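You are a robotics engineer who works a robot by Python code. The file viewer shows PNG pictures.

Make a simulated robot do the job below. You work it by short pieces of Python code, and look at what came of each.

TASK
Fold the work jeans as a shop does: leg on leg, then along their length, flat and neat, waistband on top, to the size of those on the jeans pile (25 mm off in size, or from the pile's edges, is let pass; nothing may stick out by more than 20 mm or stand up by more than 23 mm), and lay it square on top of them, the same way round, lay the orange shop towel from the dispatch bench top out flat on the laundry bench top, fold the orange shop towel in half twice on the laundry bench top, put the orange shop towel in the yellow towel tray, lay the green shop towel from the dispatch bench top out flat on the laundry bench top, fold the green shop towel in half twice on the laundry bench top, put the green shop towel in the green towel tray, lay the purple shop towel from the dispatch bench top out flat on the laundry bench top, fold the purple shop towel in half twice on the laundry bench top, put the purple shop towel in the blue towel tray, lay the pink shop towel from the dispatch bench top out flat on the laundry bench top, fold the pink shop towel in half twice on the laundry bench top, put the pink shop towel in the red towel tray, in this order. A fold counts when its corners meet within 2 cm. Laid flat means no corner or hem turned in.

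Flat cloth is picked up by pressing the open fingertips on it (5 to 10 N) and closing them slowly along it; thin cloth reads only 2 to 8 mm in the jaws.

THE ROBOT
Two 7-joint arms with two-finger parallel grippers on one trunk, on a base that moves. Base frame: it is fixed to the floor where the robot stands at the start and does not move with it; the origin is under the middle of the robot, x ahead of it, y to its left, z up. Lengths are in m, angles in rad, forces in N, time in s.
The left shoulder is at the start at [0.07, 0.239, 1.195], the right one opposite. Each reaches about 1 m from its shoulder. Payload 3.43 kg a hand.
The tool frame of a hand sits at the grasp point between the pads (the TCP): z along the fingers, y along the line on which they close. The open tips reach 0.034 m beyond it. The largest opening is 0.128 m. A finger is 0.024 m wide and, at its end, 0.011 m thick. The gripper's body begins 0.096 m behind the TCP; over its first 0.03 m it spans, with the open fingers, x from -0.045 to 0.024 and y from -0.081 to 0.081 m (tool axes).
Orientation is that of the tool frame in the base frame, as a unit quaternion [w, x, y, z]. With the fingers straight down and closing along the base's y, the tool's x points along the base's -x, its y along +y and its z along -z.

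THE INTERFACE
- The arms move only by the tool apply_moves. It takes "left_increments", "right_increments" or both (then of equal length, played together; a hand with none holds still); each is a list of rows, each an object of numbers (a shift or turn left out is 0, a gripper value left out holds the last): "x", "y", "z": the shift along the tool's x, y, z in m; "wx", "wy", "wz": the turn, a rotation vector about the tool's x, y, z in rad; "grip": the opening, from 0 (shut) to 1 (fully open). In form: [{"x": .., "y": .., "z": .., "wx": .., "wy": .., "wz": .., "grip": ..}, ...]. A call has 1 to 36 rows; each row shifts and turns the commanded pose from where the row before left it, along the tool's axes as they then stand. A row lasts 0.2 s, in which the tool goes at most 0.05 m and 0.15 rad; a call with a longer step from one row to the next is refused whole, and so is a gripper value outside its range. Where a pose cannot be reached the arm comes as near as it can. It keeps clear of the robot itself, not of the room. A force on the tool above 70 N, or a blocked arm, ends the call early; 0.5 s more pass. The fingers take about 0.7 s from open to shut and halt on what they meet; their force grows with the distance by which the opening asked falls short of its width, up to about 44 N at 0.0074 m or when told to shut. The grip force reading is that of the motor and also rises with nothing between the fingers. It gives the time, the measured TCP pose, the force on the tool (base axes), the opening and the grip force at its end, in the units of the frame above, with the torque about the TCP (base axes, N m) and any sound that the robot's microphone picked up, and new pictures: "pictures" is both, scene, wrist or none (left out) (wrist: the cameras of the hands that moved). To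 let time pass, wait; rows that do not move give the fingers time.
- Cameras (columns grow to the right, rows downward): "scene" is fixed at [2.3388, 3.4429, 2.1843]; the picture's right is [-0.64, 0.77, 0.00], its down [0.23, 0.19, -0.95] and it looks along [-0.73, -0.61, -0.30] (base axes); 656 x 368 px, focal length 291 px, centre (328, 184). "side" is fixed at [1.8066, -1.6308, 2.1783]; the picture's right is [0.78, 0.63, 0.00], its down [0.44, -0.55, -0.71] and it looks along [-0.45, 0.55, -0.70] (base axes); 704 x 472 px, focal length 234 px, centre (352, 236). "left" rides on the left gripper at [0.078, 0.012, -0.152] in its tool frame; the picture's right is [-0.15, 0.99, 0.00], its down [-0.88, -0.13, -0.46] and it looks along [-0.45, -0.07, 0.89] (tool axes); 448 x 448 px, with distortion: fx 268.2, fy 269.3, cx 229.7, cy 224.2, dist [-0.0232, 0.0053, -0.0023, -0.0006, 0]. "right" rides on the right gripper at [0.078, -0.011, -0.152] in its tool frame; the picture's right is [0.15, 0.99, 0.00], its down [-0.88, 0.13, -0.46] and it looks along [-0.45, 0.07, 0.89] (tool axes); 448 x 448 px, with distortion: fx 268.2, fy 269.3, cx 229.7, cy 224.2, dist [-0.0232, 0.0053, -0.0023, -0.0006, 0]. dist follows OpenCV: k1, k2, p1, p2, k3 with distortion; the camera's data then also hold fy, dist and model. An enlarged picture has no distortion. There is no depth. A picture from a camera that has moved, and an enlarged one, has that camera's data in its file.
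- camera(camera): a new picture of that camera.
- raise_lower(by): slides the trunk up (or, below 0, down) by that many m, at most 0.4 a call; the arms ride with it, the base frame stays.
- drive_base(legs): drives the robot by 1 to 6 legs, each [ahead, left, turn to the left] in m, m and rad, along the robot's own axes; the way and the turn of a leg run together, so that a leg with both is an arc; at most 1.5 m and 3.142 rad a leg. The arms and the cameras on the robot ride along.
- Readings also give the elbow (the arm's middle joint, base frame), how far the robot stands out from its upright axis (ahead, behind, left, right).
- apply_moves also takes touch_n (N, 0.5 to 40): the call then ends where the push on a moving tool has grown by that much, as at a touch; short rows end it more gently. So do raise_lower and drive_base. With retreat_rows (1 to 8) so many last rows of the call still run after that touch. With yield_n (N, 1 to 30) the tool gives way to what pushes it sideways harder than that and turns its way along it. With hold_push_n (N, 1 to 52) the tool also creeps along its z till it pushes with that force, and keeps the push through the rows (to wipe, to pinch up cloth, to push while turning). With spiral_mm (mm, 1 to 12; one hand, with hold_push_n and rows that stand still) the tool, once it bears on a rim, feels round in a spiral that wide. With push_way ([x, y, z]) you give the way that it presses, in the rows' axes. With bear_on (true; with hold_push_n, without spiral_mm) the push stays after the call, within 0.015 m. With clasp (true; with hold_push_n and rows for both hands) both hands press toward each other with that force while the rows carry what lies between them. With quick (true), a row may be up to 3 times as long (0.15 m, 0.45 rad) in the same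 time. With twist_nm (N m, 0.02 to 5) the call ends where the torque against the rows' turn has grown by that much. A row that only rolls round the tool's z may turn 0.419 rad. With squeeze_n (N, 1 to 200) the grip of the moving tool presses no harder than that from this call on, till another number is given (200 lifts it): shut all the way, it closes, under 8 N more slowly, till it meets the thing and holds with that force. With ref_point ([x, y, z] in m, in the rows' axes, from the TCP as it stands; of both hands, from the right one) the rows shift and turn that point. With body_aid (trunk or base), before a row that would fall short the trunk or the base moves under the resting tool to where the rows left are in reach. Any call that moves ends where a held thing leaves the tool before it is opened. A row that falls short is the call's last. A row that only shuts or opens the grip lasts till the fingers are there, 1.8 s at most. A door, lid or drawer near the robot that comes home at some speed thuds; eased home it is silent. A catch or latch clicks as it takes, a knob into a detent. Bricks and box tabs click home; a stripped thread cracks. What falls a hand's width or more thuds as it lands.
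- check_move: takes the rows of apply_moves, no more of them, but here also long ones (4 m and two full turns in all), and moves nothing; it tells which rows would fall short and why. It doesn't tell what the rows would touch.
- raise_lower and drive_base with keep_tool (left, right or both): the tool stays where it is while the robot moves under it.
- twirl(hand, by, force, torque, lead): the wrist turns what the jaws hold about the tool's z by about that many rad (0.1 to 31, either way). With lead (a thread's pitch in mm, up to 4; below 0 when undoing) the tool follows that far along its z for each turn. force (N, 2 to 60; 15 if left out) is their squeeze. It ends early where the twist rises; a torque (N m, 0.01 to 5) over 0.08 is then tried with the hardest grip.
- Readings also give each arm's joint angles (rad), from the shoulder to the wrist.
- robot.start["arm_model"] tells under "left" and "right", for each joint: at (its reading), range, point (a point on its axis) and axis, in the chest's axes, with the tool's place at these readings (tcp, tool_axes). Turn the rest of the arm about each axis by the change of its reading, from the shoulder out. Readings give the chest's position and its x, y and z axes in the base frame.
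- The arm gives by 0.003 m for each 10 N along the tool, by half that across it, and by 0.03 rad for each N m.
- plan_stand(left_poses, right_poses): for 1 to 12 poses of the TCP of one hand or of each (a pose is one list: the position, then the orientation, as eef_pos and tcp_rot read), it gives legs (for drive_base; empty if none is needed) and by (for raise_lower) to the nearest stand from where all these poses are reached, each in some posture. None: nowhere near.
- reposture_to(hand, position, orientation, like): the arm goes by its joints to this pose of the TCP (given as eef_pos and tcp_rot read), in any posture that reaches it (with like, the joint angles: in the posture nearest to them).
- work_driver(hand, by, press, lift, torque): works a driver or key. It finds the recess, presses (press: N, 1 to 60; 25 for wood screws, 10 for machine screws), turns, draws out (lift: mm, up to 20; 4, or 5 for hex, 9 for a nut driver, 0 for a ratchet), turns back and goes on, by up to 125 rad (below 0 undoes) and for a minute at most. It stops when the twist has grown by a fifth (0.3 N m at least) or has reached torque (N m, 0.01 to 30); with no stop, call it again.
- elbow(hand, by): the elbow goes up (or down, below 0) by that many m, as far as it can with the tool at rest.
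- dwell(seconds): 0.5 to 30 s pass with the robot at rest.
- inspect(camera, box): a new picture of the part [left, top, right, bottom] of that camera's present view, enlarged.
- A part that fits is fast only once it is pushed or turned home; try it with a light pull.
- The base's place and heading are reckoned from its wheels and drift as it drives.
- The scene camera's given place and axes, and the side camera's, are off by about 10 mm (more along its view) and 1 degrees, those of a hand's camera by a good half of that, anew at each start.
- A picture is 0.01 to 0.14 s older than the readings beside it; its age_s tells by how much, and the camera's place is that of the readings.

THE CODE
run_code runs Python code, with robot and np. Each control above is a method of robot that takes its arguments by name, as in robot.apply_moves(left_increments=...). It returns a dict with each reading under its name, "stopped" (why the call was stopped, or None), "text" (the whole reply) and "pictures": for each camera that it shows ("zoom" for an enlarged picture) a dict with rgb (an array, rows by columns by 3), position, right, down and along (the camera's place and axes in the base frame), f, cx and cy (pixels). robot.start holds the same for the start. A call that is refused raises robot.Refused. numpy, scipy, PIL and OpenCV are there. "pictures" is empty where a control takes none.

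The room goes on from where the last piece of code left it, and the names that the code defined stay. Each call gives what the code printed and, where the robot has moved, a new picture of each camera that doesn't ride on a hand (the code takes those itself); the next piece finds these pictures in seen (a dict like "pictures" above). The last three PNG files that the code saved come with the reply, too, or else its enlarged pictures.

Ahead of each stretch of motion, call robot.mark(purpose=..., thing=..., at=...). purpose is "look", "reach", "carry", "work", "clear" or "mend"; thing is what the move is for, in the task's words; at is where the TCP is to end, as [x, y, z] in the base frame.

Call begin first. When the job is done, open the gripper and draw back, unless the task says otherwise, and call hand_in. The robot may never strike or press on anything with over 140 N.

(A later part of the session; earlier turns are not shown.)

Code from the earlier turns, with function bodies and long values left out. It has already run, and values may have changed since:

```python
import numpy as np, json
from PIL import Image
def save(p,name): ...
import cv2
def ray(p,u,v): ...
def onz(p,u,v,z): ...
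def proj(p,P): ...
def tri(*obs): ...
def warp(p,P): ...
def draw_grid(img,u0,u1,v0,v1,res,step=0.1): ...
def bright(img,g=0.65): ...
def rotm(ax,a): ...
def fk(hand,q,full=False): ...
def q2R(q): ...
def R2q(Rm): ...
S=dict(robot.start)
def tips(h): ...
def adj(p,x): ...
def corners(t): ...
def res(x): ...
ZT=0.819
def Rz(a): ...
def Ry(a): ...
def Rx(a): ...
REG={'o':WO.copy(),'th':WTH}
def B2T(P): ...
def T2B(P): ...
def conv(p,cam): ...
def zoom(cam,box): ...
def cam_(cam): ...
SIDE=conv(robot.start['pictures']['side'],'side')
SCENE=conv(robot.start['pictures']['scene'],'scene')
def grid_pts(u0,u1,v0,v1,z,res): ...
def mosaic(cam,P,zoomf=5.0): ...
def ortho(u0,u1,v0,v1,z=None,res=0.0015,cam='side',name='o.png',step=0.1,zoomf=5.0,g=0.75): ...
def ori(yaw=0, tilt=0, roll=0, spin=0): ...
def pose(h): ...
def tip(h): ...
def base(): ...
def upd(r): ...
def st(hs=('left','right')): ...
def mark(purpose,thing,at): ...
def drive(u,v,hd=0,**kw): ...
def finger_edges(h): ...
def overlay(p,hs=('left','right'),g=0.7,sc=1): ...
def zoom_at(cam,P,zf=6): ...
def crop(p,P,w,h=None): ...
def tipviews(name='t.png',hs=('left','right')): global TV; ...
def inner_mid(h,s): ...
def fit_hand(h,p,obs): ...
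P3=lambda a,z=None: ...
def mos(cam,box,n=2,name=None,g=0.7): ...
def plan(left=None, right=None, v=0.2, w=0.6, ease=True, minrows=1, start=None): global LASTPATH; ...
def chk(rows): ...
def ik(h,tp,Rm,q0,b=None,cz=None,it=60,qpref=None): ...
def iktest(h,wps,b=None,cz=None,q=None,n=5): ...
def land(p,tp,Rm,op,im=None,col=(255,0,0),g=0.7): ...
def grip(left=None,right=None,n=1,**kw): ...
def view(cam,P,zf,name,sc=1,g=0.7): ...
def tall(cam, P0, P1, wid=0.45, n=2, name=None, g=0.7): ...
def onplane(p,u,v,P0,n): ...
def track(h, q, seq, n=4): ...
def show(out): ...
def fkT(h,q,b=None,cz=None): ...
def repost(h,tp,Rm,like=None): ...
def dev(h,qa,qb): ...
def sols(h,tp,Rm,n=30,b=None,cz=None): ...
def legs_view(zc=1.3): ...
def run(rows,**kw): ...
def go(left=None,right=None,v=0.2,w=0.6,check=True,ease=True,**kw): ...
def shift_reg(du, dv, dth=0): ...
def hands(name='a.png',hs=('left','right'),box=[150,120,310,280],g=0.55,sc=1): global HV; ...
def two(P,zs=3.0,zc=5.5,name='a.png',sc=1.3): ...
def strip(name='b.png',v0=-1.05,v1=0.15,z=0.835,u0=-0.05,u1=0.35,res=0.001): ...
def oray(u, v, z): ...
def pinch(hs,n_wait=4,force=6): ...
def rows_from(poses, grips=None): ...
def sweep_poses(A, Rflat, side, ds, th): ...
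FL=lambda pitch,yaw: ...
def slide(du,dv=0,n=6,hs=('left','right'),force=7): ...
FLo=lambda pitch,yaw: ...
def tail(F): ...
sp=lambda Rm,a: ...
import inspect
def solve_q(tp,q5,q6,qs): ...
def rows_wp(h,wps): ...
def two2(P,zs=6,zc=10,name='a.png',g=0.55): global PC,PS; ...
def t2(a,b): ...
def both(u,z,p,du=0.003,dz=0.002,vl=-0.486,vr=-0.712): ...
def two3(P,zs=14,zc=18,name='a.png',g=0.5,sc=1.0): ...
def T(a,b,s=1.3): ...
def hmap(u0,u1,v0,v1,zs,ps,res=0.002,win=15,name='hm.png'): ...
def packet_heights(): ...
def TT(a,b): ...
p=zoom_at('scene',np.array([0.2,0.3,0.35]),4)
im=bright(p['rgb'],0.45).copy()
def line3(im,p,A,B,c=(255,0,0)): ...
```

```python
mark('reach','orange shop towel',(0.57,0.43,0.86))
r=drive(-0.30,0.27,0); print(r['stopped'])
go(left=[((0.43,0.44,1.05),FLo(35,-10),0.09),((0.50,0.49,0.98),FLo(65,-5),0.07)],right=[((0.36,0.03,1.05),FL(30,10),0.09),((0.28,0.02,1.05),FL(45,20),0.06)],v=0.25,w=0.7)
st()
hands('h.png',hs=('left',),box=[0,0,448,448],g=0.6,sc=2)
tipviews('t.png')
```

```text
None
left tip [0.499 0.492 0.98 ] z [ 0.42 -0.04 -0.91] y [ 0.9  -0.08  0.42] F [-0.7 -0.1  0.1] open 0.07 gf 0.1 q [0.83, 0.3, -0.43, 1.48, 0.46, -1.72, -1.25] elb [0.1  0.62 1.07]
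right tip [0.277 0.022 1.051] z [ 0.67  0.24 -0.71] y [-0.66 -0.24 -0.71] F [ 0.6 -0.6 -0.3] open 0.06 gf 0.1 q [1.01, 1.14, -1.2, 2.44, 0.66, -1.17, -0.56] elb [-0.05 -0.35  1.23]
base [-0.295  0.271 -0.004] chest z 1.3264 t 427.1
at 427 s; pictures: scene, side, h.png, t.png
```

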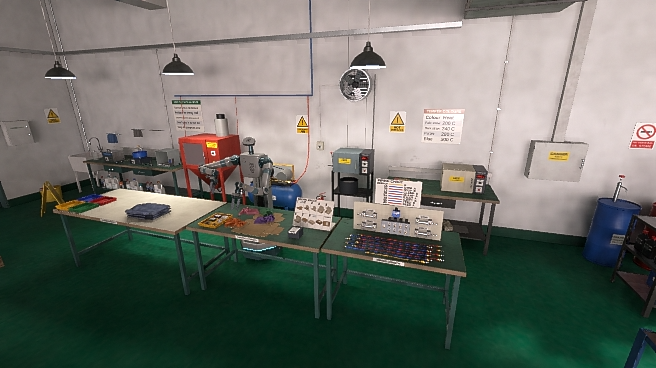

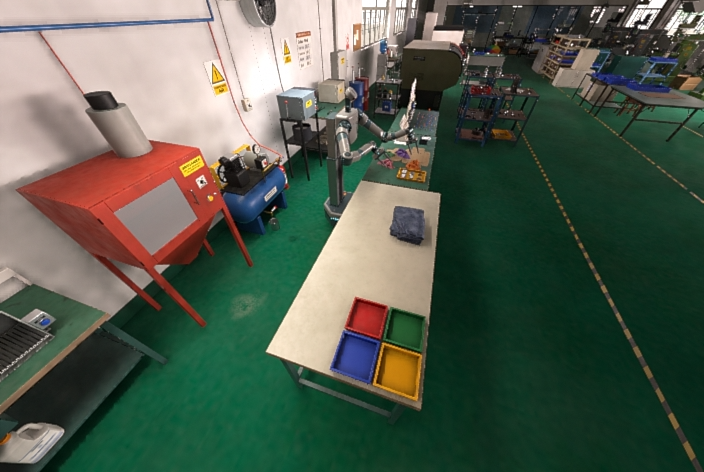

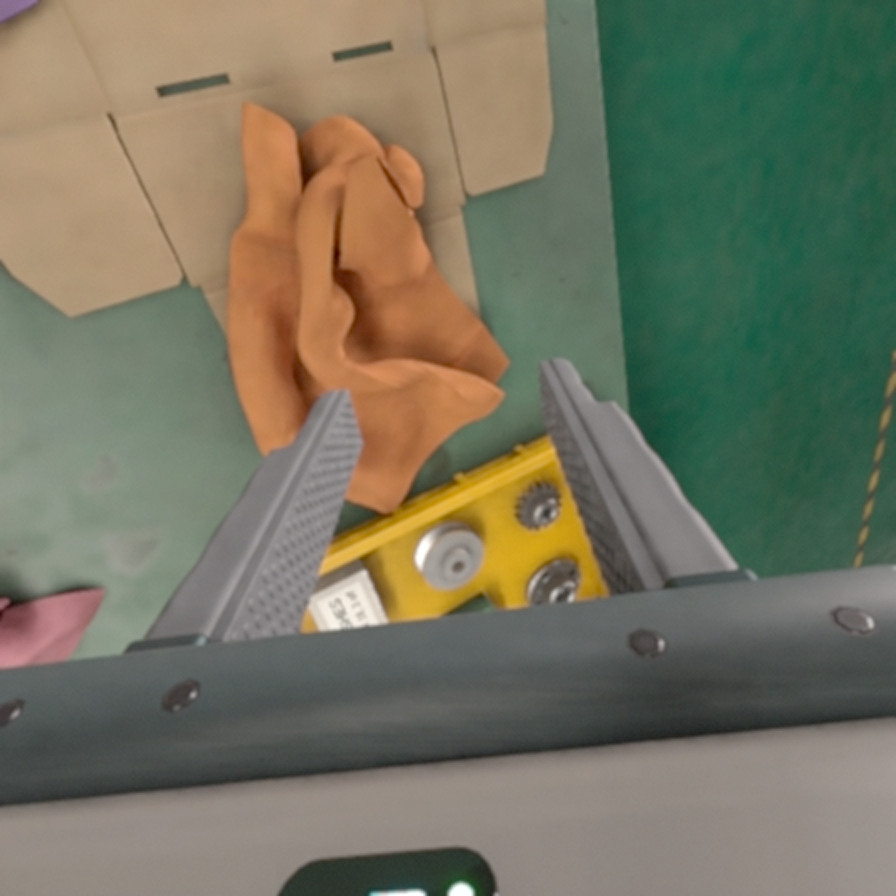

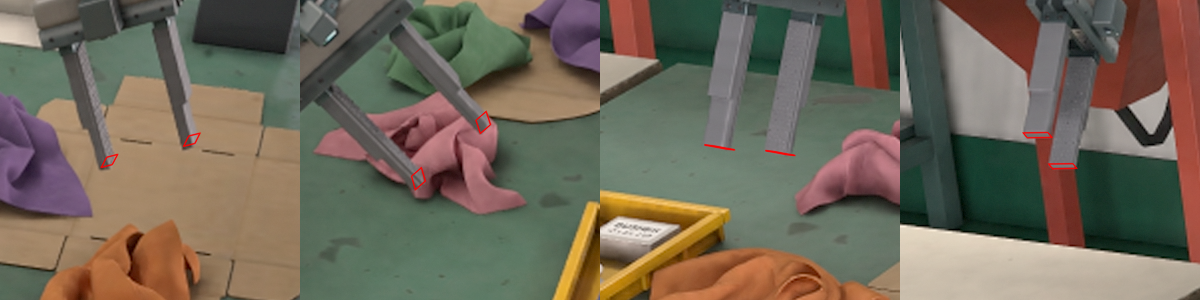

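```python
def panel(cam,P,span,N=600):
    P=np.array(P,float)
    b={'side':SIDE,'scene':SCENE}.get(cam) or cam_(cam); H,W=b['rgb'].shape[:2]
    dist=(P-np.array(b['position']))@np.array(b['along']); c=proj(b,P); px=span/dist*b['f']
    hh=min(max(px*1.05,H/6.0),H); w=hh*W/H
    x0=np.clip(c[0]-w/2,0,W-w); y0=np.clip(c[1]-hh/2,0,H-hh)
    p=zoom(cam,[x0,y0,x0+w,y0+hh])
    dist=(P-np.array(p['position']))@np.array(p['along']); c=proj(p,P); s=N/(span/dist*p['f'])
    h2,w2=p['rgb'].shape[:2]
    if cam in ('left','right'):
        s=max(s,N/h2); c=np.array([np.clip(c[0],N/2/s,w2-N/2/s),np.clip(c[1],N/2/s,h2-N/2/s)])
    M=np.array([[s,0,N/2-s*c[0]+0.5*s-0.5],[0,s,N/2-s*c[1]+0.5*s-0.5]])
    q=dict(p); q['rgb']=cv2.warpAffine(p['rgb'],M,(N,N),flags=cv2.INTER_CUBIC)
    q['f']=p['f']*s; q['cx']=(p['cx']-c[0])*s+N/2; q['cy']=(p['cy']-c[1])*s+N/2
    if 'fy' in p: q['fy']=p['fy']*s
    q['cam']=cam; return q
def mv(P,span,cams=('side','scene','left'),name='m.png',g=0.6,N=600,pts=(),hs=()):
    global MV,MVN; MV=[panel(c,P,span,N) for c in cams]; MVN=N; mshow(name,g,pts,hs)
def mshow(name='m.png',g=0.6,pts=(),hs=()):
    ims=[]
    for p in MV:
        im=overlay(p,hs,g=g)
        for k,X in enumerate(pts):
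            a=proj(p,X)
            if abs(a).max()<3000: cv2.circle(im,(int(a[0]),int(a[1])),4,(0,255,255),1,cv2.LINE_AA); cv2.putText(im,str(k),(int(a[0])+5,int(a[1])-5),0,0.45,(0,255,255),1,cv2.LINE_AA)
        ims.append(im)
    Image.fromarray(np.hstack(ims)).save(name)
def tr(*px,lab=''):
    X,e=tri(*[(MV[int(x//MVN)],x%MVN,y) for x,y in px]); print(lab,np.round(X,3),e); return X
def oz(px,z=None): 
    x,y=px; return onz(MV[int(x//MVN)],x%MVN,y,ZT+0.002 if z is None else z)
mv((0.52,0.49,0.84),0.32)
```

```text
at 427 s; pictures: m.png
```

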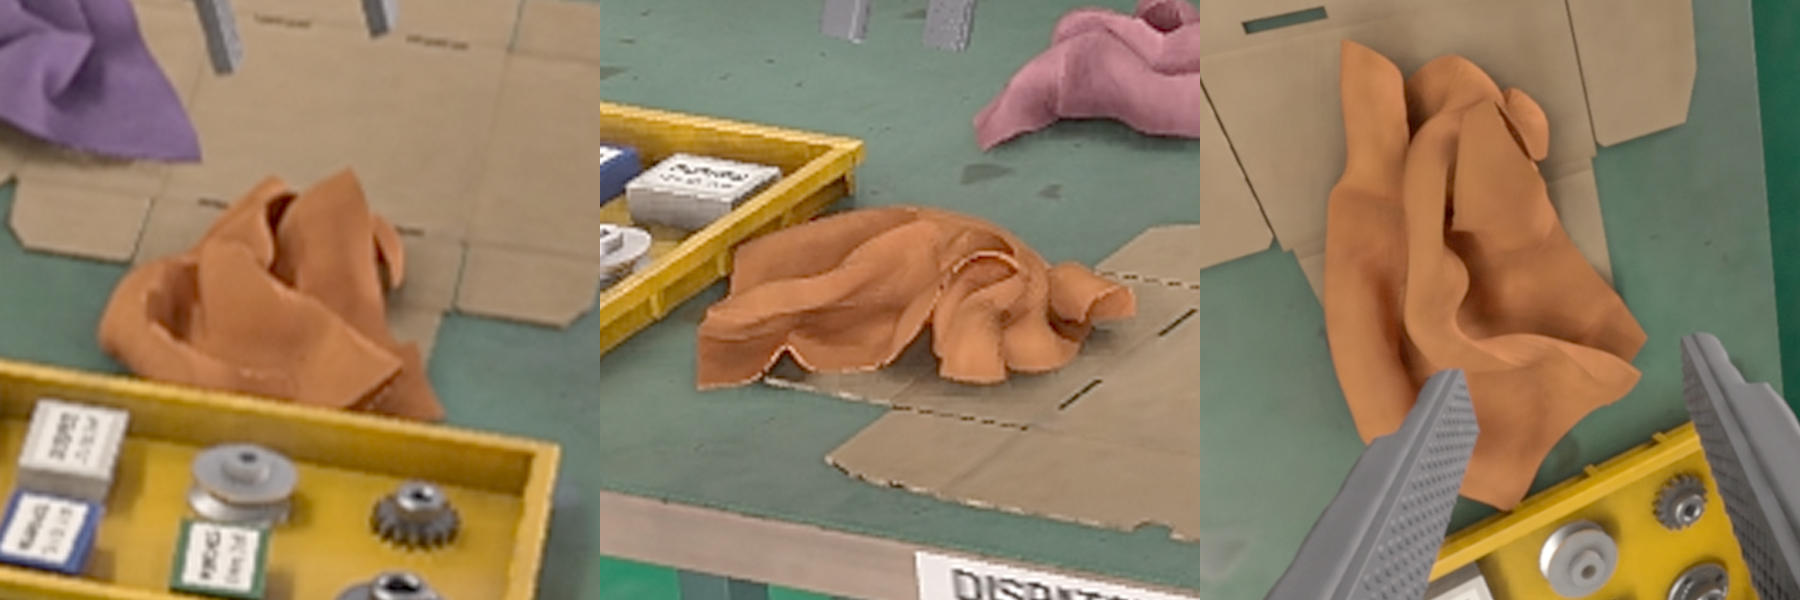

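```python
c1=tr((443,415),(697,388),(1647,338),lab='corner far right')
r1=tr((402,367),(700,325),(1642,375),lab='ridge end')
c2=tr((735,250),(1510,512),lab='near tray')
c3=tr((275,178),(1135,290),(1343,40),lab='left tip')
c4=tr((352,170),(985,253),(1495,100),lab='arch')
print(np.round(oz((1510,512)),3),np.round(oz((735,290)),3),np.round(oz((1343,40)),3), np.round(oz((1135,317)),3))
tr((555,447),(1700,425),lab='tray?')
print('tray bottom',np.round(oz((852,197),ZT),3),np.round(oz((605,350),ZT),3))
```

```text
corner far right [0.609 0.428 0.82 ] [0.0033, 0.0019, 0.003]
ridge end [0.586 0.418 0.847] [0.0059, 0.0035, 0.0041]
near tray [0.488 0.361 0.836] [0.0008, 0.0008]
left tip [0.488 0.614 0.847] [0.0023, 0.0016, 0.001]
arch [0.534 0.569 0.882] [0.0047, 0.0096, 0.0096]
[0.489 0.352 0.821] [0.504 0.37  0.821] [0.491 0.618 0.821] [0.467 0.598 0.821]
tray? [0.649 0.361 0.837] [0.0166, 0.0166]
tray bottom [0.378 0.354 0.819] [0.584 0.348 0.819]
at 427 s; pictures: none, as the robot has not moved
```

```python
mv((0.495,0.59,0.845),0.13)
```

```text
at 427 s; pictures: m.png
```

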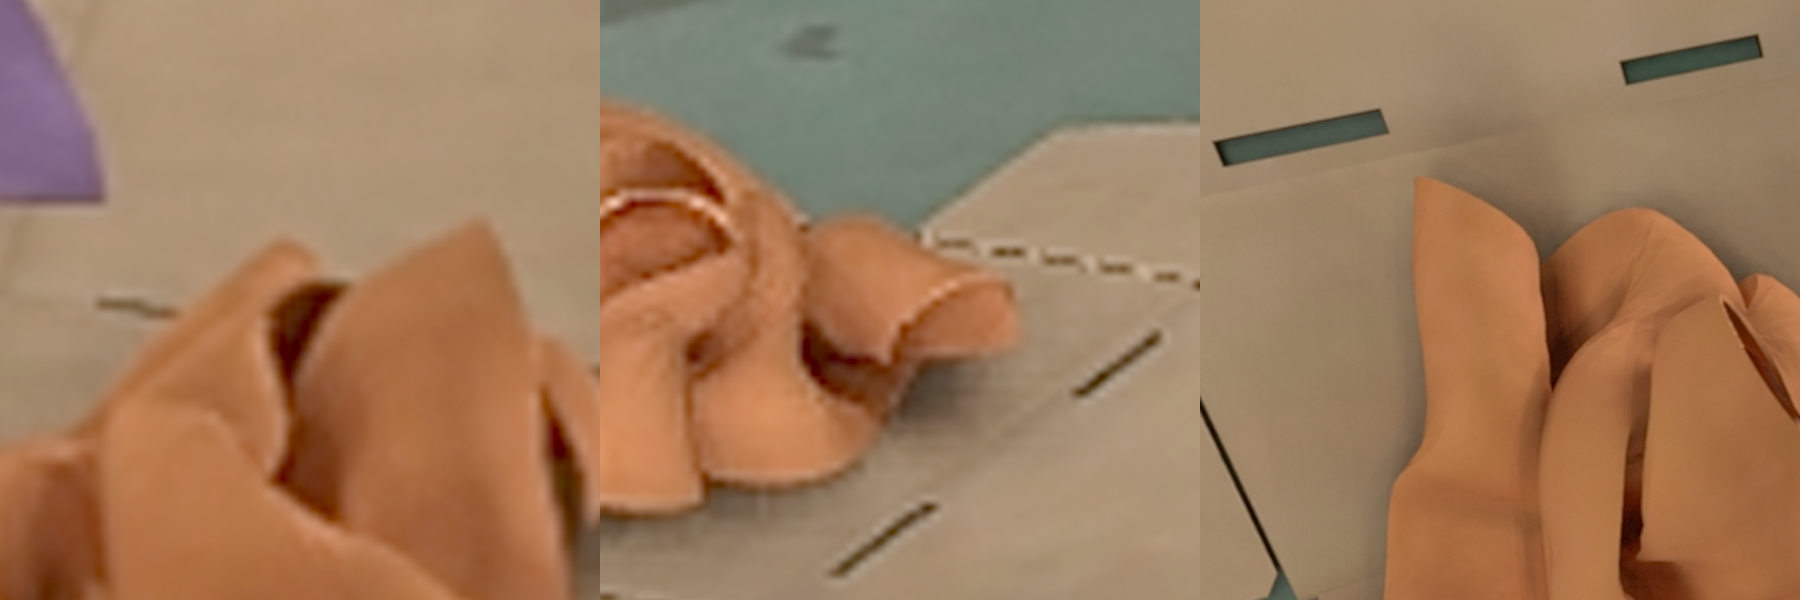

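```python
mv((0.52,0.49,0.84),0.32,pts=[(0.50,0.50,0.875),(0.50,0.47,0.875),(0.50,0.53,0.875),(0.52,0.50,0.875),(0.50,0.50,0.86)])
```

```text
at 427 s; pictures: m.png
```

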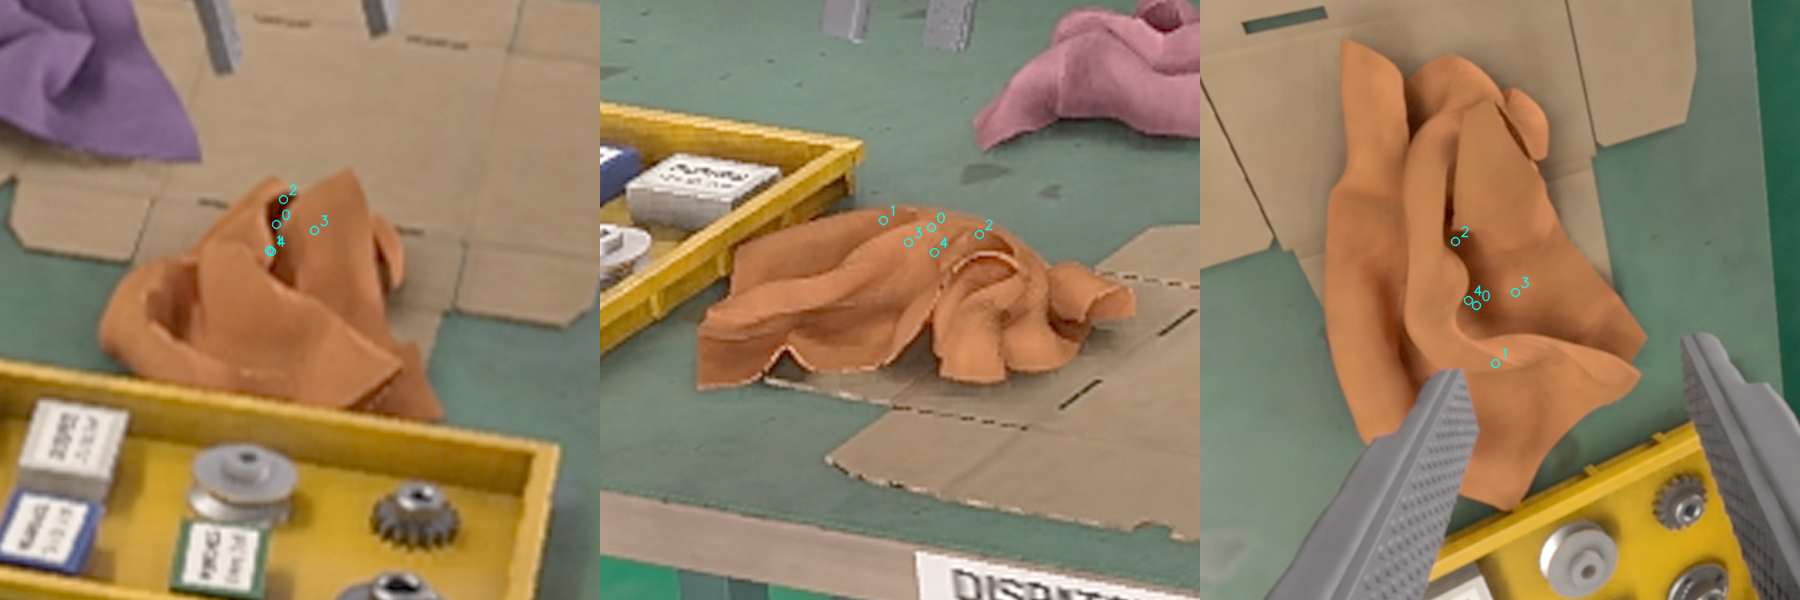

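```python
mark('reach','orange shop towel',(0.485,0.5,0.88))
go(left=[((0.478,0.502,0.90),FLo(73,0),0.042),((0.487,0.502,0.852),FLo(75,0),0.04)],v=0.12)
st(['left']); grip(left=0); st(['left'])
mark('carry','orange shop towel',(0.36,0.42,1.3))
go(left=[((0.485,0.508,0.98),FLo(68,0),None),((0.46,0.50,1.14),FLo(55,-10),None),((0.40,0.46,1.26),FLo(42,-20),None)],v=0.2)
st(['left'])
mv((0.40,0.46,1.1),0.55,cams=('side','scene'))
```

```text
left tip [0.488 0.5   0.849] z [ 0.26 -0.01 -0.97] y [ 0.97 -0.    0.26] F [0.2 0.3 0.3] open 0.041 gf 0.1 q [0.79, 0.24, -0.46, 1.19, 0.42, -1.59, -1.25] elb [0.1  0.6  1.05]
base [-0.295  0.271 -0.004] chest z 1.3246 t 428.9
left tip [0.49  0.5   0.848] z [ 0.26 -0.   -0.97] y [ 0.97 -0.    0.26] F [-0.6  1.  -0.8] open 0.0025 gf 44.0 q [0.79, 0.24, -0.46, 1.19, 0.42, -1.59, -1.25] elb [0.1  0.6  1.05]
base [-0.295  0.271 -0.004] chest z 1.3246 t 429.4
left tip [0.4   0.459 1.262] z [ 0.69 -0.25 -0.68] y [ 0.64 -0.23  0.74] F [-0.6 -0.6 -0.4] open 0.0025 gf 43.3 q [1.13, 0.62, -0.55, 2.09, 0.93, -1.78, -0.96] elb [0.12 0.74 1.2 ]
base [-0.295  0.271 -0.004] chest z 1.3265 t 433.3
at 434 s; pictures: scene, side, m.png
```

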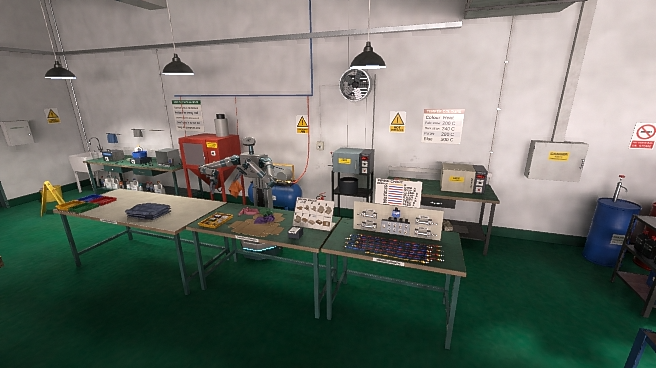

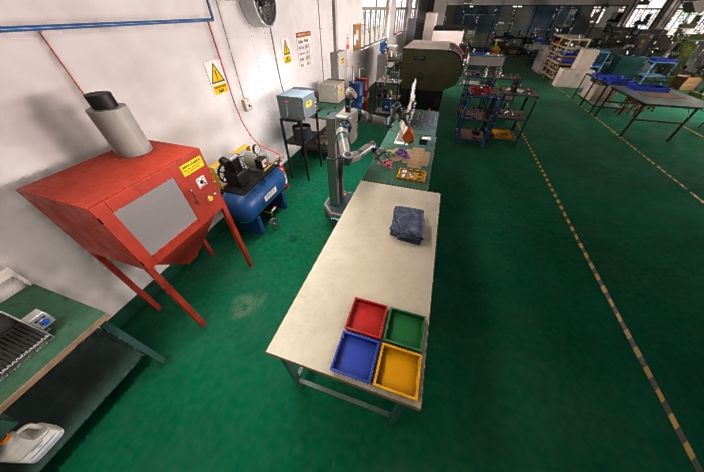

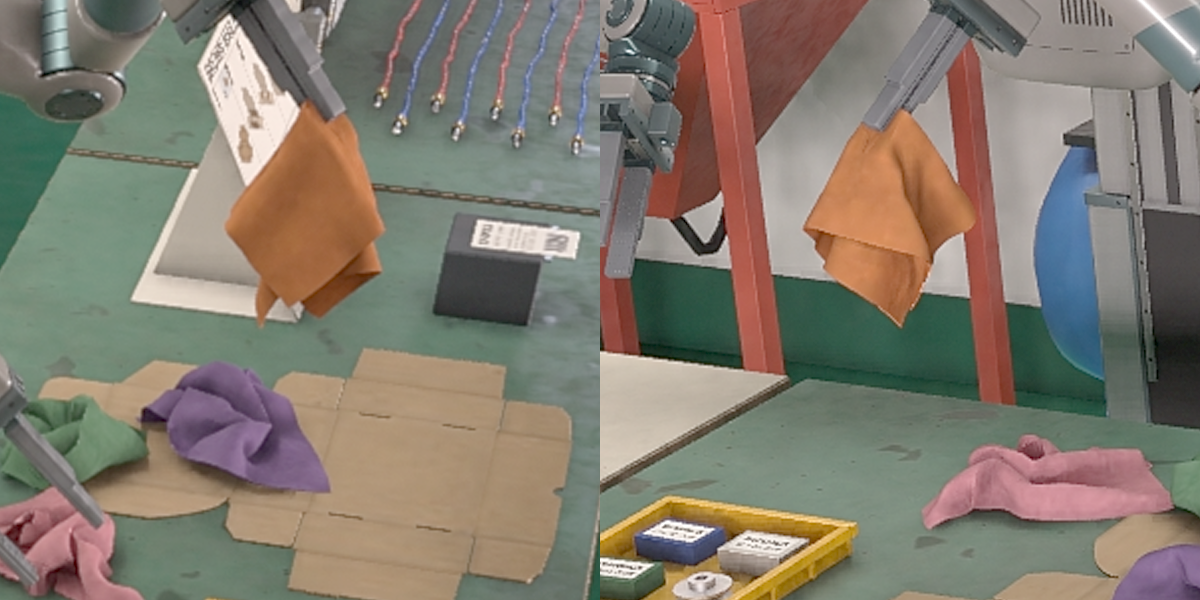

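```python
mark('carry','orange shop towel',(0.30,-1.05,1.25))
r=drive(-0.30,-1.12,0); print(r['stopped'])
st()
tipviews('t.png')
mv(tip('left')+[0,0,-0.11],0.34,cams=('side','scene','right'))
```

```text
None
left tip [ 0.396 -0.883  1.262] z [ 0.7  -0.23 -0.67] y [ 0.64 -0.21  0.74] F [-0.7  0.5  0.1] open 0.0025 gf 44.1 q [1.13, 0.62, -0.55, 2.1, 0.93, -1.77, -0.96] elb [ 0.11 -0.61  1.2 ]
right tip [ 0.286 -1.324  1.05 ] z [ 0.66  0.25 -0.71] y [-0.66 -0.26 -0.71] F [-0.2  0.4  0.4] open 0.06 gf 0.0 q [1.01, 1.14, -1.2, 2.44, 0.66, -1.17, -0.56] elb [-0.03 -1.7   1.23]
base [-0.289 -1.093  0.02 ] chest z 1.3262 t 440.7
at 441 s; pictures: scene, side, t.png, m.png
```

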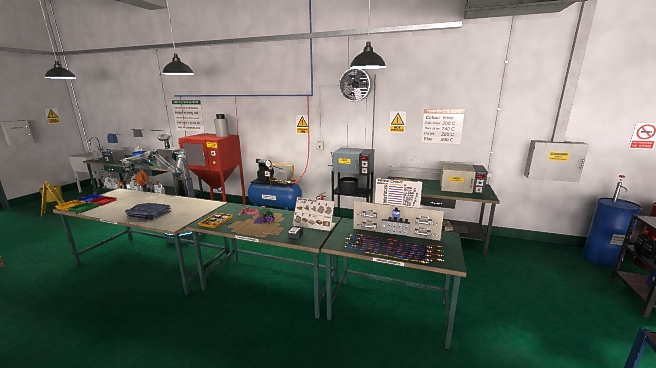

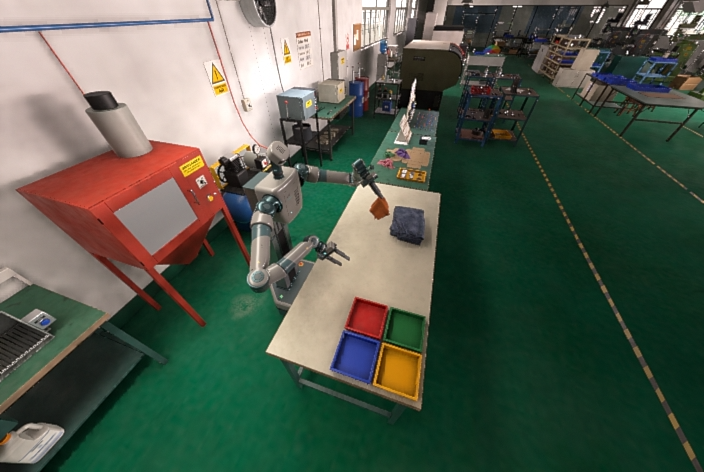

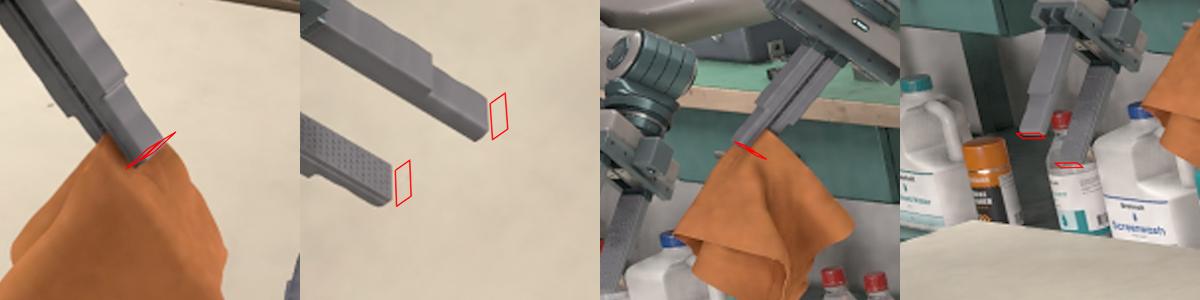

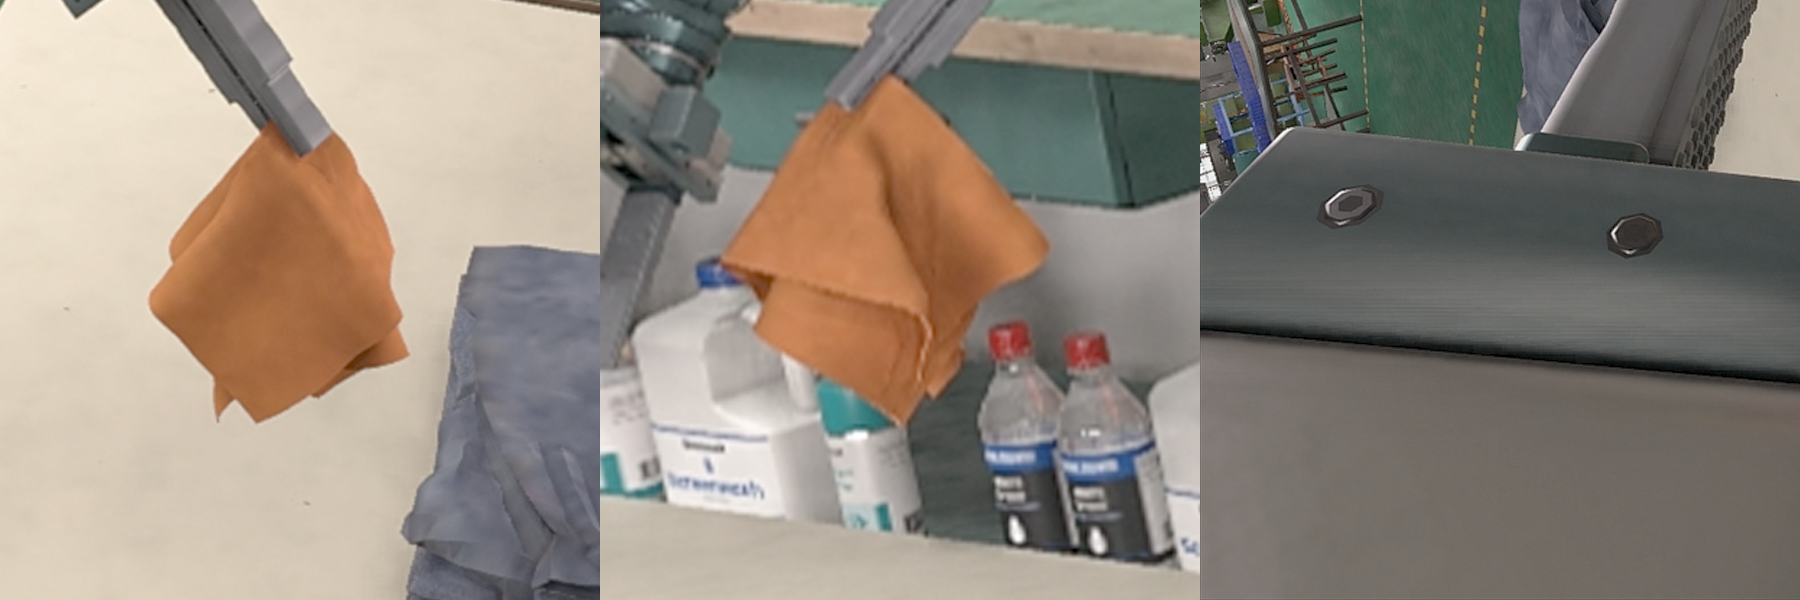

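```python
def finger_boxes(h):
    p,Rm=pose(h); o=S[h+'_opening']/2; B=[]
    for s in (-1,1):
        for z0,z1,t0,t1 in ((-0.009,0.034,0.011,0.011),(-0.096,-0.009,0.018,0.016)):
            B.append(np.array([p+Rm@np.array([x,s*(o+y*t),z]) for x in (-.012,.012) for y in (0,1) for z,t in ((z0,t0),(z1,t1))]))
    return B
def sil(p,B,d=np.zeros(3)):
    m=np.zeros(p['rgb'].shape[:2],np.uint8)
    for b in B:
        uv=proj(p,b+d)-0.5; cv2.fillConvexPoly(m,cv2.convexHull((uv*16).astype(np.int32)),255,cv2.LINE_AA,4)
    return m/255.
def autoreg(hs=('left','right'),apply=True,name='t.png',rot=True):
    out={}; ims=[]
    for h in hs:
        c=tip(h)-0.03*pose(h)[1][:,2]; p=panel('side',c,0.2,400); rgb=p['rgb'].astype(float); hsv=cv2.cvtColor(p['rgb'],cv2.COLOR_RGB2HSV).astype(float)
        g=rgb.mean(2); mx=np.percentile(g,90); warm=(rgb[...,0]-rgb[...,2])/(g+10)
        ref=np.median(warm[g>0.9*mx])
        grey=np.clip((ref-0.045-warm)/0.03,0,1); unk=hsv[...,1]>85
        M=np.where(unk,0.0,grey*2-1).astype(np.float32)
        B=finger_boxes(h); s=sil(p,B); ring=cv2.dilate(s,cv2.getStructuringElement(cv2.MORPH_ELLIPSE,(21,21)))
        near=np.zeros_like(s)
        for b in B[0::2]:
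            a=proj(p,b.mean(0)); cv2.circle(near,(int(a[0]),int(a[1])),75,1,-1)
        Tm=((2*s-ring)*near).astype(np.float32); K=45
        sc=cv2.matchTemplate(np.pad(M,K),Tm,cv2.TM_CCORR); j,i=np.unravel_index(sc.argmax(),sc.shape); dx,dy=i-K,j-K
        a=proj(p,tip(h)); d=onz(p,a[0]+dx,a[1]+dy,tip(h)[2])-tip(h); out[h]=d
        im=bright(p['rgb'],0.7).copy(); cs,_=cv2.findContours((sil(p,B,d)>0.5).astype(np.uint8),cv2.RETR_LIST,cv2.CHAIN_APPROX_NONE); cv2.drawContours(im,cs,-1,(255,0,0),1); ims.append(im)
        print(h,'offset',np.round(d[:2],4),'score %.2f'%(sc.max()/np.abs(Tm).sum()))
    if name: Image.fromarray(np.hstack(ims)).save(name)
    if apply:
        Pn=np.array([tip(h)[:2] for h in hs]); D=np.array([out[h][:2] for h in hs]); c=Pn.mean(0); t=D.mean(0); r=Pn-c
        th=np.sum(r[:,0]*(D-t)[:,1]-r[:,1]*(D-t)[:,0])/(np.sum(r*r)+0.04) if rot else 0
        reg_apply(c,t,th); print('applied',np.round(t,4),round(th,4))
    return out
def reg_apply(c,t,th):
    # the robot's point reckoned at c really is at c+t, and it is turned by th more
    cb=T2B([c[0],c[1],0]); REG['th']=REG['th']-th; REG['o']=cb-Rz(REG['th'])@np.array([c[0]+t[0],c[1]+t[1],0])
o=autoreg(apply=False)
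```

```text
left offset [-0.025   0.0242] score 0.76
right offset [-0.0098 -0.0024] score 0.83
at 441 s; pictures: t.png
```

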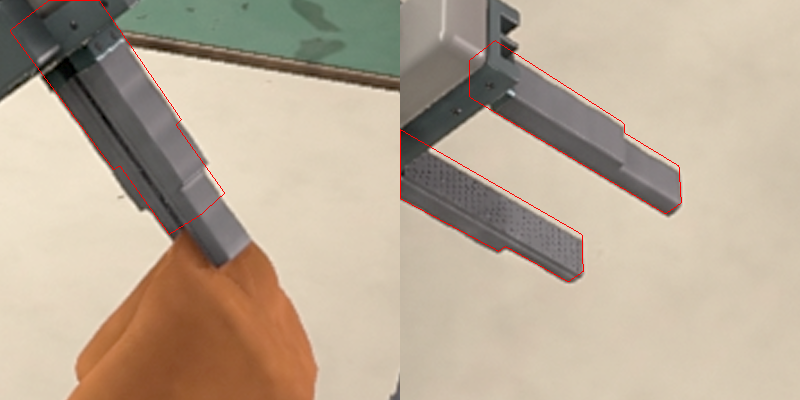

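```python
src=inspect.getsource(autoreg)
src=src.replace("sc=cv2.matchTemplate(np.pad(M,K),Tm,cv2.TM_CCORR);","ring=cv2.dilate(s,cv2.getStructuringElement(cv2.MORPH_ELLIPSE,(61,61))); sc=-cv2.matchTemplate(np.pad(np.clip(-M,0,1),K),(s*near).astype(np.float32),cv2.TM_CCORR)-cv2.matchTemplate(np.pad(np.clip(M,0,1),K),((ring-s)*near).astype(np.float32),cv2.TM_CCORR);")
exec(src); AUTOSRC=src
o=autoreg(apply=False)
```

```text
left offset [-0.0033 -0.0101] score -0.05
right offset [-0.0098 -0.0024] score -0.07
at 441 s; pictures: t.png
```

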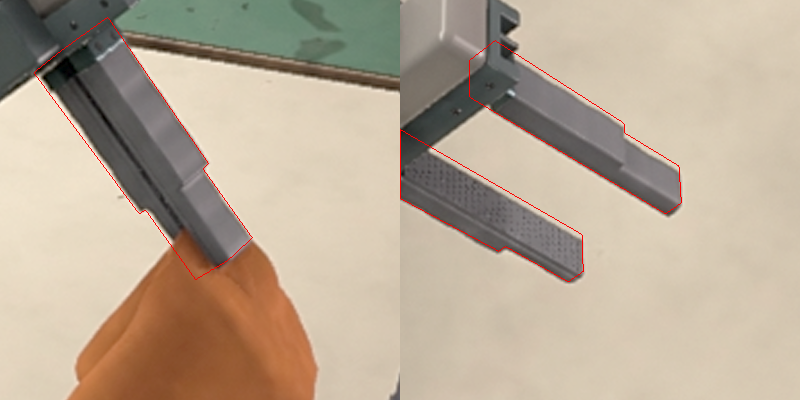

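```python
o=autoreg(name=None); print(np.round(base(),3))
mv(tip('left')+[0,0,-0.11],0.27,cams=('side','scene'),N=750)
```

```text
left offset [-0.0033 -0.0101] score -0.06
right offset [-0.0098 -0.0024] score -0.07
applied [-0.0066 -0.0063] -0.013
[-0.295 -1.091  0.007]
at 441 s; pictures: m.png
```

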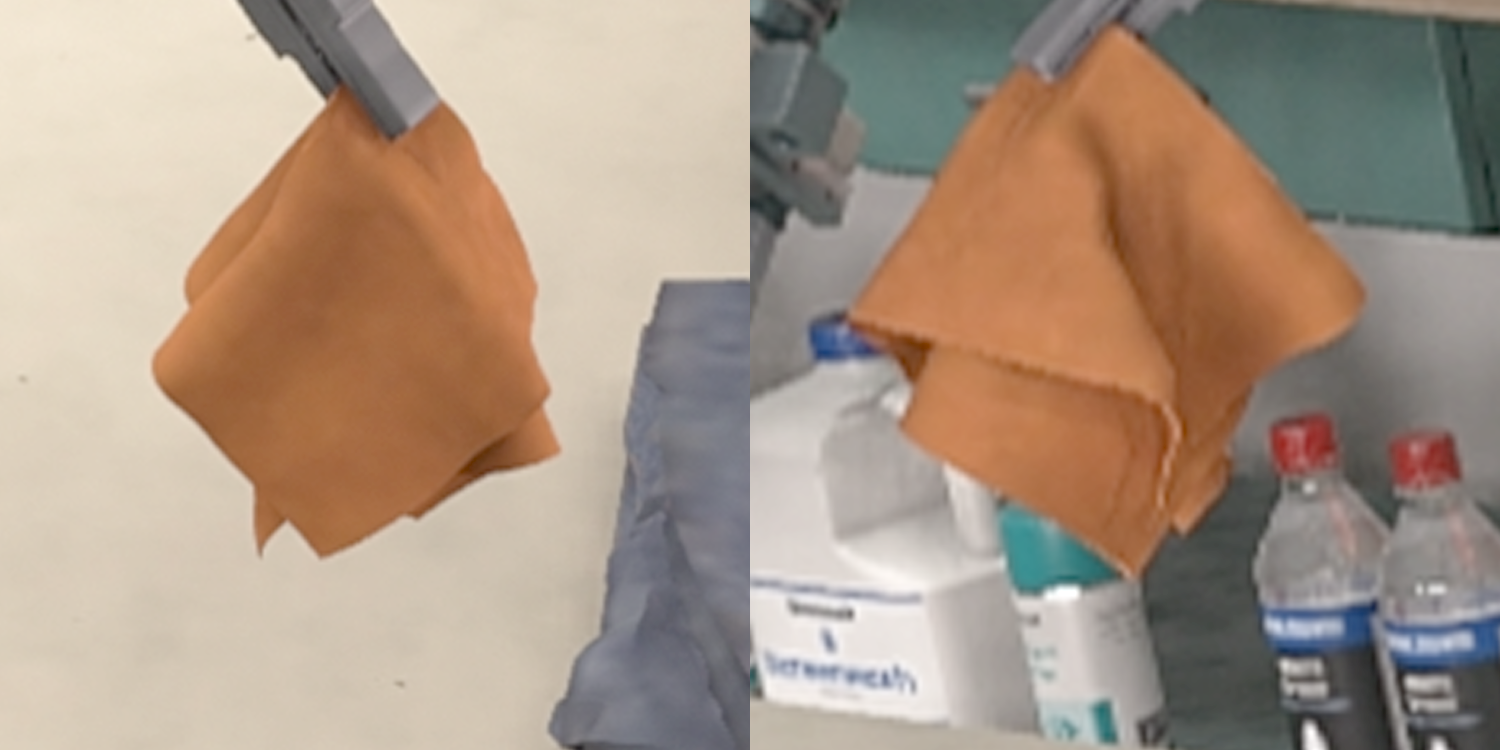

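```python
def match(A,B,tol=0.005):
    for i,a in A.items():
        for j,b in B.items():
            X,e=tri(*[(MV[int(x//MVN)],x%MVN,y) for x,y in (a,b)])
            if max(e)<tol: print(i,j,np.round(X,3),e[0],'d to L %.3f R %.3f'%(np.linalg.norm(X-tip('left')),np.linalg.norm(X-tip('right'))))
match(dict(A=(323,557),B=(260,555),C=(560,453),D=(415,517),E=(153,370),F=(550,395),G=(185,295)),dict(a=(1135,577),b=(1185,533),c=(848,318),d=(903,428),e=(1365,295),f=(1165,510),g=(1175,400)),0.008)
print(tip('left'))
```

```text
A a [ 0.387 -0.909  1.075] 0.0046 d to L 0.188 R 0.435
A b [ 0.378 -0.905  1.081] 0.0065 d to L 0.182 R 0.438
A c [ 0.401 -1.01   1.165] 0.0002 d to L 0.154 R 0.362
A f [ 0.379 -0.912  1.088] 0.0075 d to L 0.175 R 0.431
B b [ 0.362 -0.917  1.08 ] 0.0006 d to L 0.186 R 0.422
B c [ 0.386 -1.022  1.165] 0.0068 d to L 0.164 R 0.346
B f [ 0.363 -0.925  1.088] 0.0004 d to L 0.180 R 0.416
C a [ 0.452 -0.836  1.095] 0.0058 d to L 0.185 R 0.525
C d [ 0.464 -0.911  1.151] 0.0009 d to L 0.134 R 0.469
D a [ 0.412 -0.881  1.082] 0.0005 d to L 0.181 R 0.469
D c [ 0.424 -0.984  1.171] 0.0035 d to L 0.134 R 0.395
D d [ 0.426 -0.955  1.14 ] 0.0052 d to L 0.142 R 0.413
F a [ 0.451 -0.825  1.103] 0.0041 d to L 0.181 R 0.537
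F b [ 0.443 -0.821  1.109] 0.0067 d to L 0.175 R 0.539
F c [ 0.46  -0.93   1.189] 0.0001 d to L 0.107 R 0.461
F f [ 0.443 -0.829  1.116] 0.0076 d to L 0.166 R 0.532
G e [ 0.314 -0.869  1.158] 0.0037 d to L 0.132 R 0.475
[ 0.39258338 -0.89040593  1.26190004]
at 441 s; pictures: none, as the robot has not moved
```

```python
mark('reach','orange shop towel',(0.36,-1.05,1.12))
go(left=[((0.37,-1.0,1.30),FLo(32,-22),None)],right=[((0.26,-1.26,1.07),ori(55,75,0,30),0.05),((0.27,-1.19,1.10),ori(58,100),0.04)],v=0.2,w=0.7)
st()
mv(tip('left')+[0,0,-0.12],0.3,cams=('side','scene','right'))
```

```text
left tip [ 0.37  -1.002  1.3  ] z [ 0.78 -0.32 -0.53] y [ 0.49 -0.2   0.85] F [ 0.1 -0.   0.2] open 0.0025 gf 43.8 q [1.21, 0.48, -0.7, 2.23, 0.77, -1.74, -0.77] elb [ 0.14 -0.67  1.21]
right tip [ 0.268 -1.191  1.102] z [0.52 0.84 0.18] y [-0.85  0.53 -0.  ] F [0.3 0.1 0.6] open 0.04 gf 0.0 q [0.62, 1.03, -1.2, 2.08, 0.95, 0.36, -0.01] elb [-0.07 -1.68  1.14]
base [-0.295 -1.091  0.007] chest z 1.3274 t 446.0
at 446 s; pictures: scene, side, m.png
```

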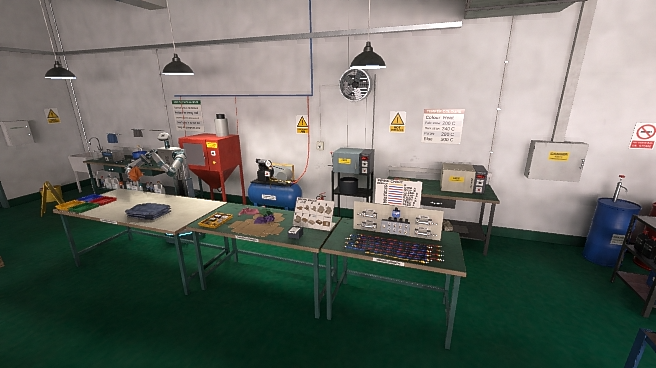

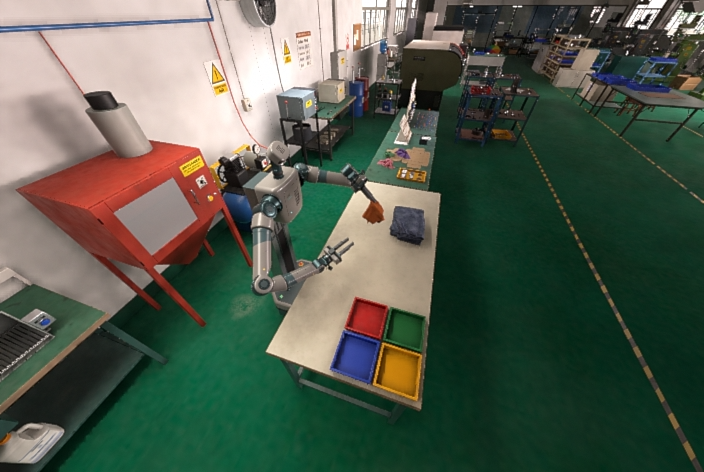

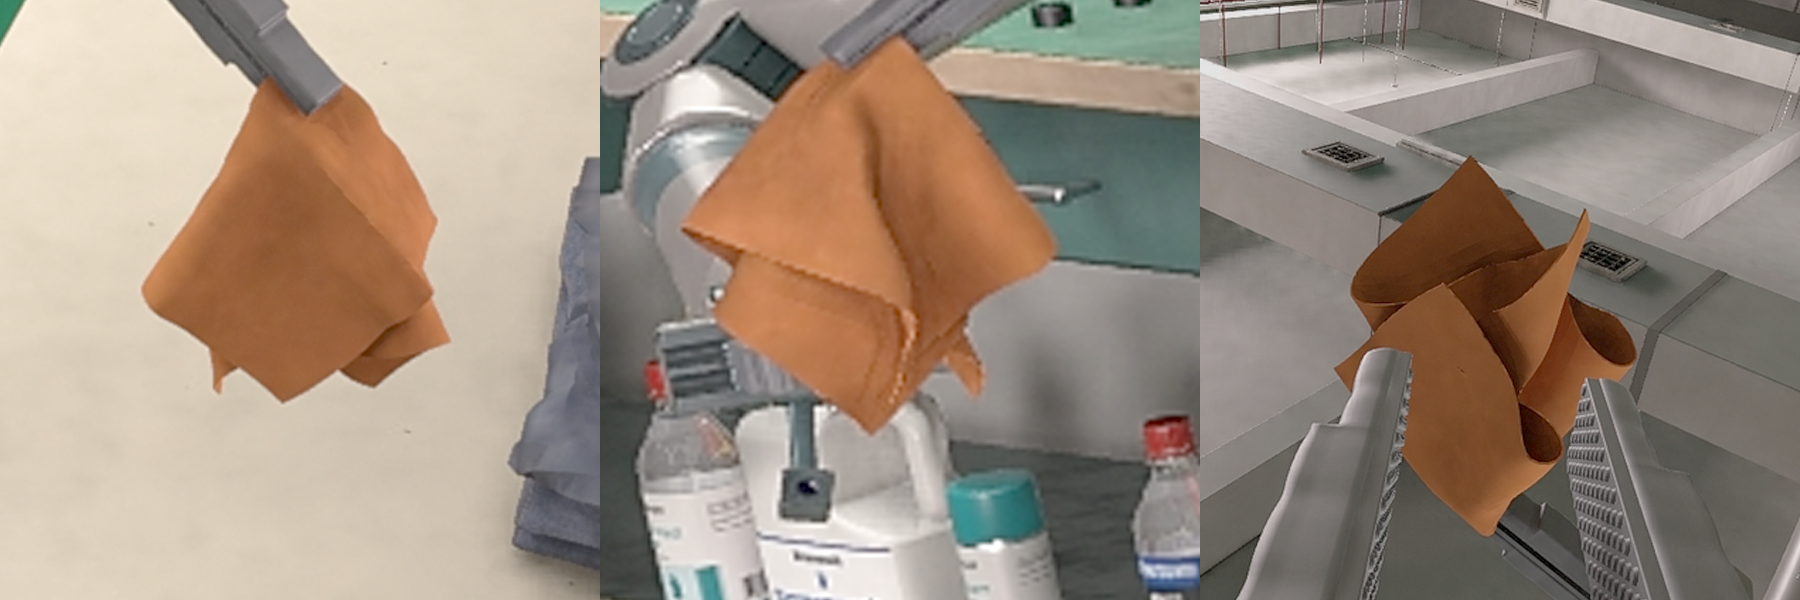

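```python
Hh=dict(P1=(1472,157),P2=(1586,208),P3=(1443,284),P4=(1335,370),Q1=(1350,290),Q2=(1635,355),Q3=(1560,450))
match(Hh,dict(A=(283,402),B=(219,393),C=(450,340),D=(373,387),E=(142,293),F=(433,293)),0.004)
match(Hh,dict(a=(873,433),b=(975,398),c=(683,228),d=(715,313),e=(1057,250)),0.004)
```

```text
P1 D [ 0.408 -0.988  1.122] 0.0012 d to L 0.183 R 0.247
P2 B [ 0.332 -1.011  1.117] 0.0009 d to L 0.187 R 0.192
P3 A [ 0.374 -1.052  1.156] 0.0012 d to L 0.152 R 0.183
P4 F [ 0.44  -1.043  1.235] 0.0015 d to L 0.104 R 0.263
Q1 C [ 0.448 -1.027  1.196] 0.0025 d to L 0.132 R 0.261
Q1 D [ 0.42  -1.055  1.178] 0.0015 d to L 0.142 R 0.218
Q2 E [ 0.291 -1.012  1.172] 0.0004 d to L 0.150 R 0.194
Q3 E [ 0.3   -1.053  1.208] 0.0012 d to L 0.126 R 0.177
P1 a [ 0.4   -1.     1.119] 0.0008 d to L 0.184 R 0.233
P1 e [ 0.866 -0.242  1.405] 0.0037 d to L 0.914 R 1.162
P2 b [ 0.327 -1.021  1.114] 0.0004 d to L 0.192 R 0.180
P4 c [ 0.435 -1.049  1.231] 0.001 d to L 0.106 R 0.255
P4 d [ 0.365 -1.136  1.161] 0.0025 d to L 0.193 R 0.126
Q1 c [ 0.532 -0.917  1.268] 0.0013 d to L 0.186 R 0.415
Q1 d [ 0.437 -1.038  1.189] 0.0008 d to L 0.134 R 0.244
Q2 a [ 0.218 -1.248  1.041] 0.0007 d to L 0.388 R 0.098
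Q2 e [ 0.301 -0.978  1.189] 0.0014 d to L 0.132 R 0.232
at 446 s; pictures: none, as the robot has not moved
```

```python
G=np.array([0.341,-1.004,1.138]); Rg=ori(60,120); f=Rg[:,2]
mark('reach','orange shop towel',G-0.034*f)
go(right=[(G-0.11*f,ori(60,116),0.036),(G-0.055*f,Rg,0.036)],v=0.15,w=0.6)
st(['right'])
mv(G,0.16,cams=('side','scene','right'),pts=[G],hs=('right',))
```

```text
right tip [ 0.319 -1.046  1.108] z [0.43 0.75 0.5 ] y [-0.87  0.5   0.  ] F [-0.2 -0.   0.1] open 0.0364 gf 0.1 q [0.66, 0.56, -1.24, 1.71, 0.82, 0.62, -0.02] elb [ 0.02 -1.53  1.03]
base [-0.295 -1.091  0.007] chest z 1.3265 t 448.6
at 449 s; pictures: scene, side, m.png
```

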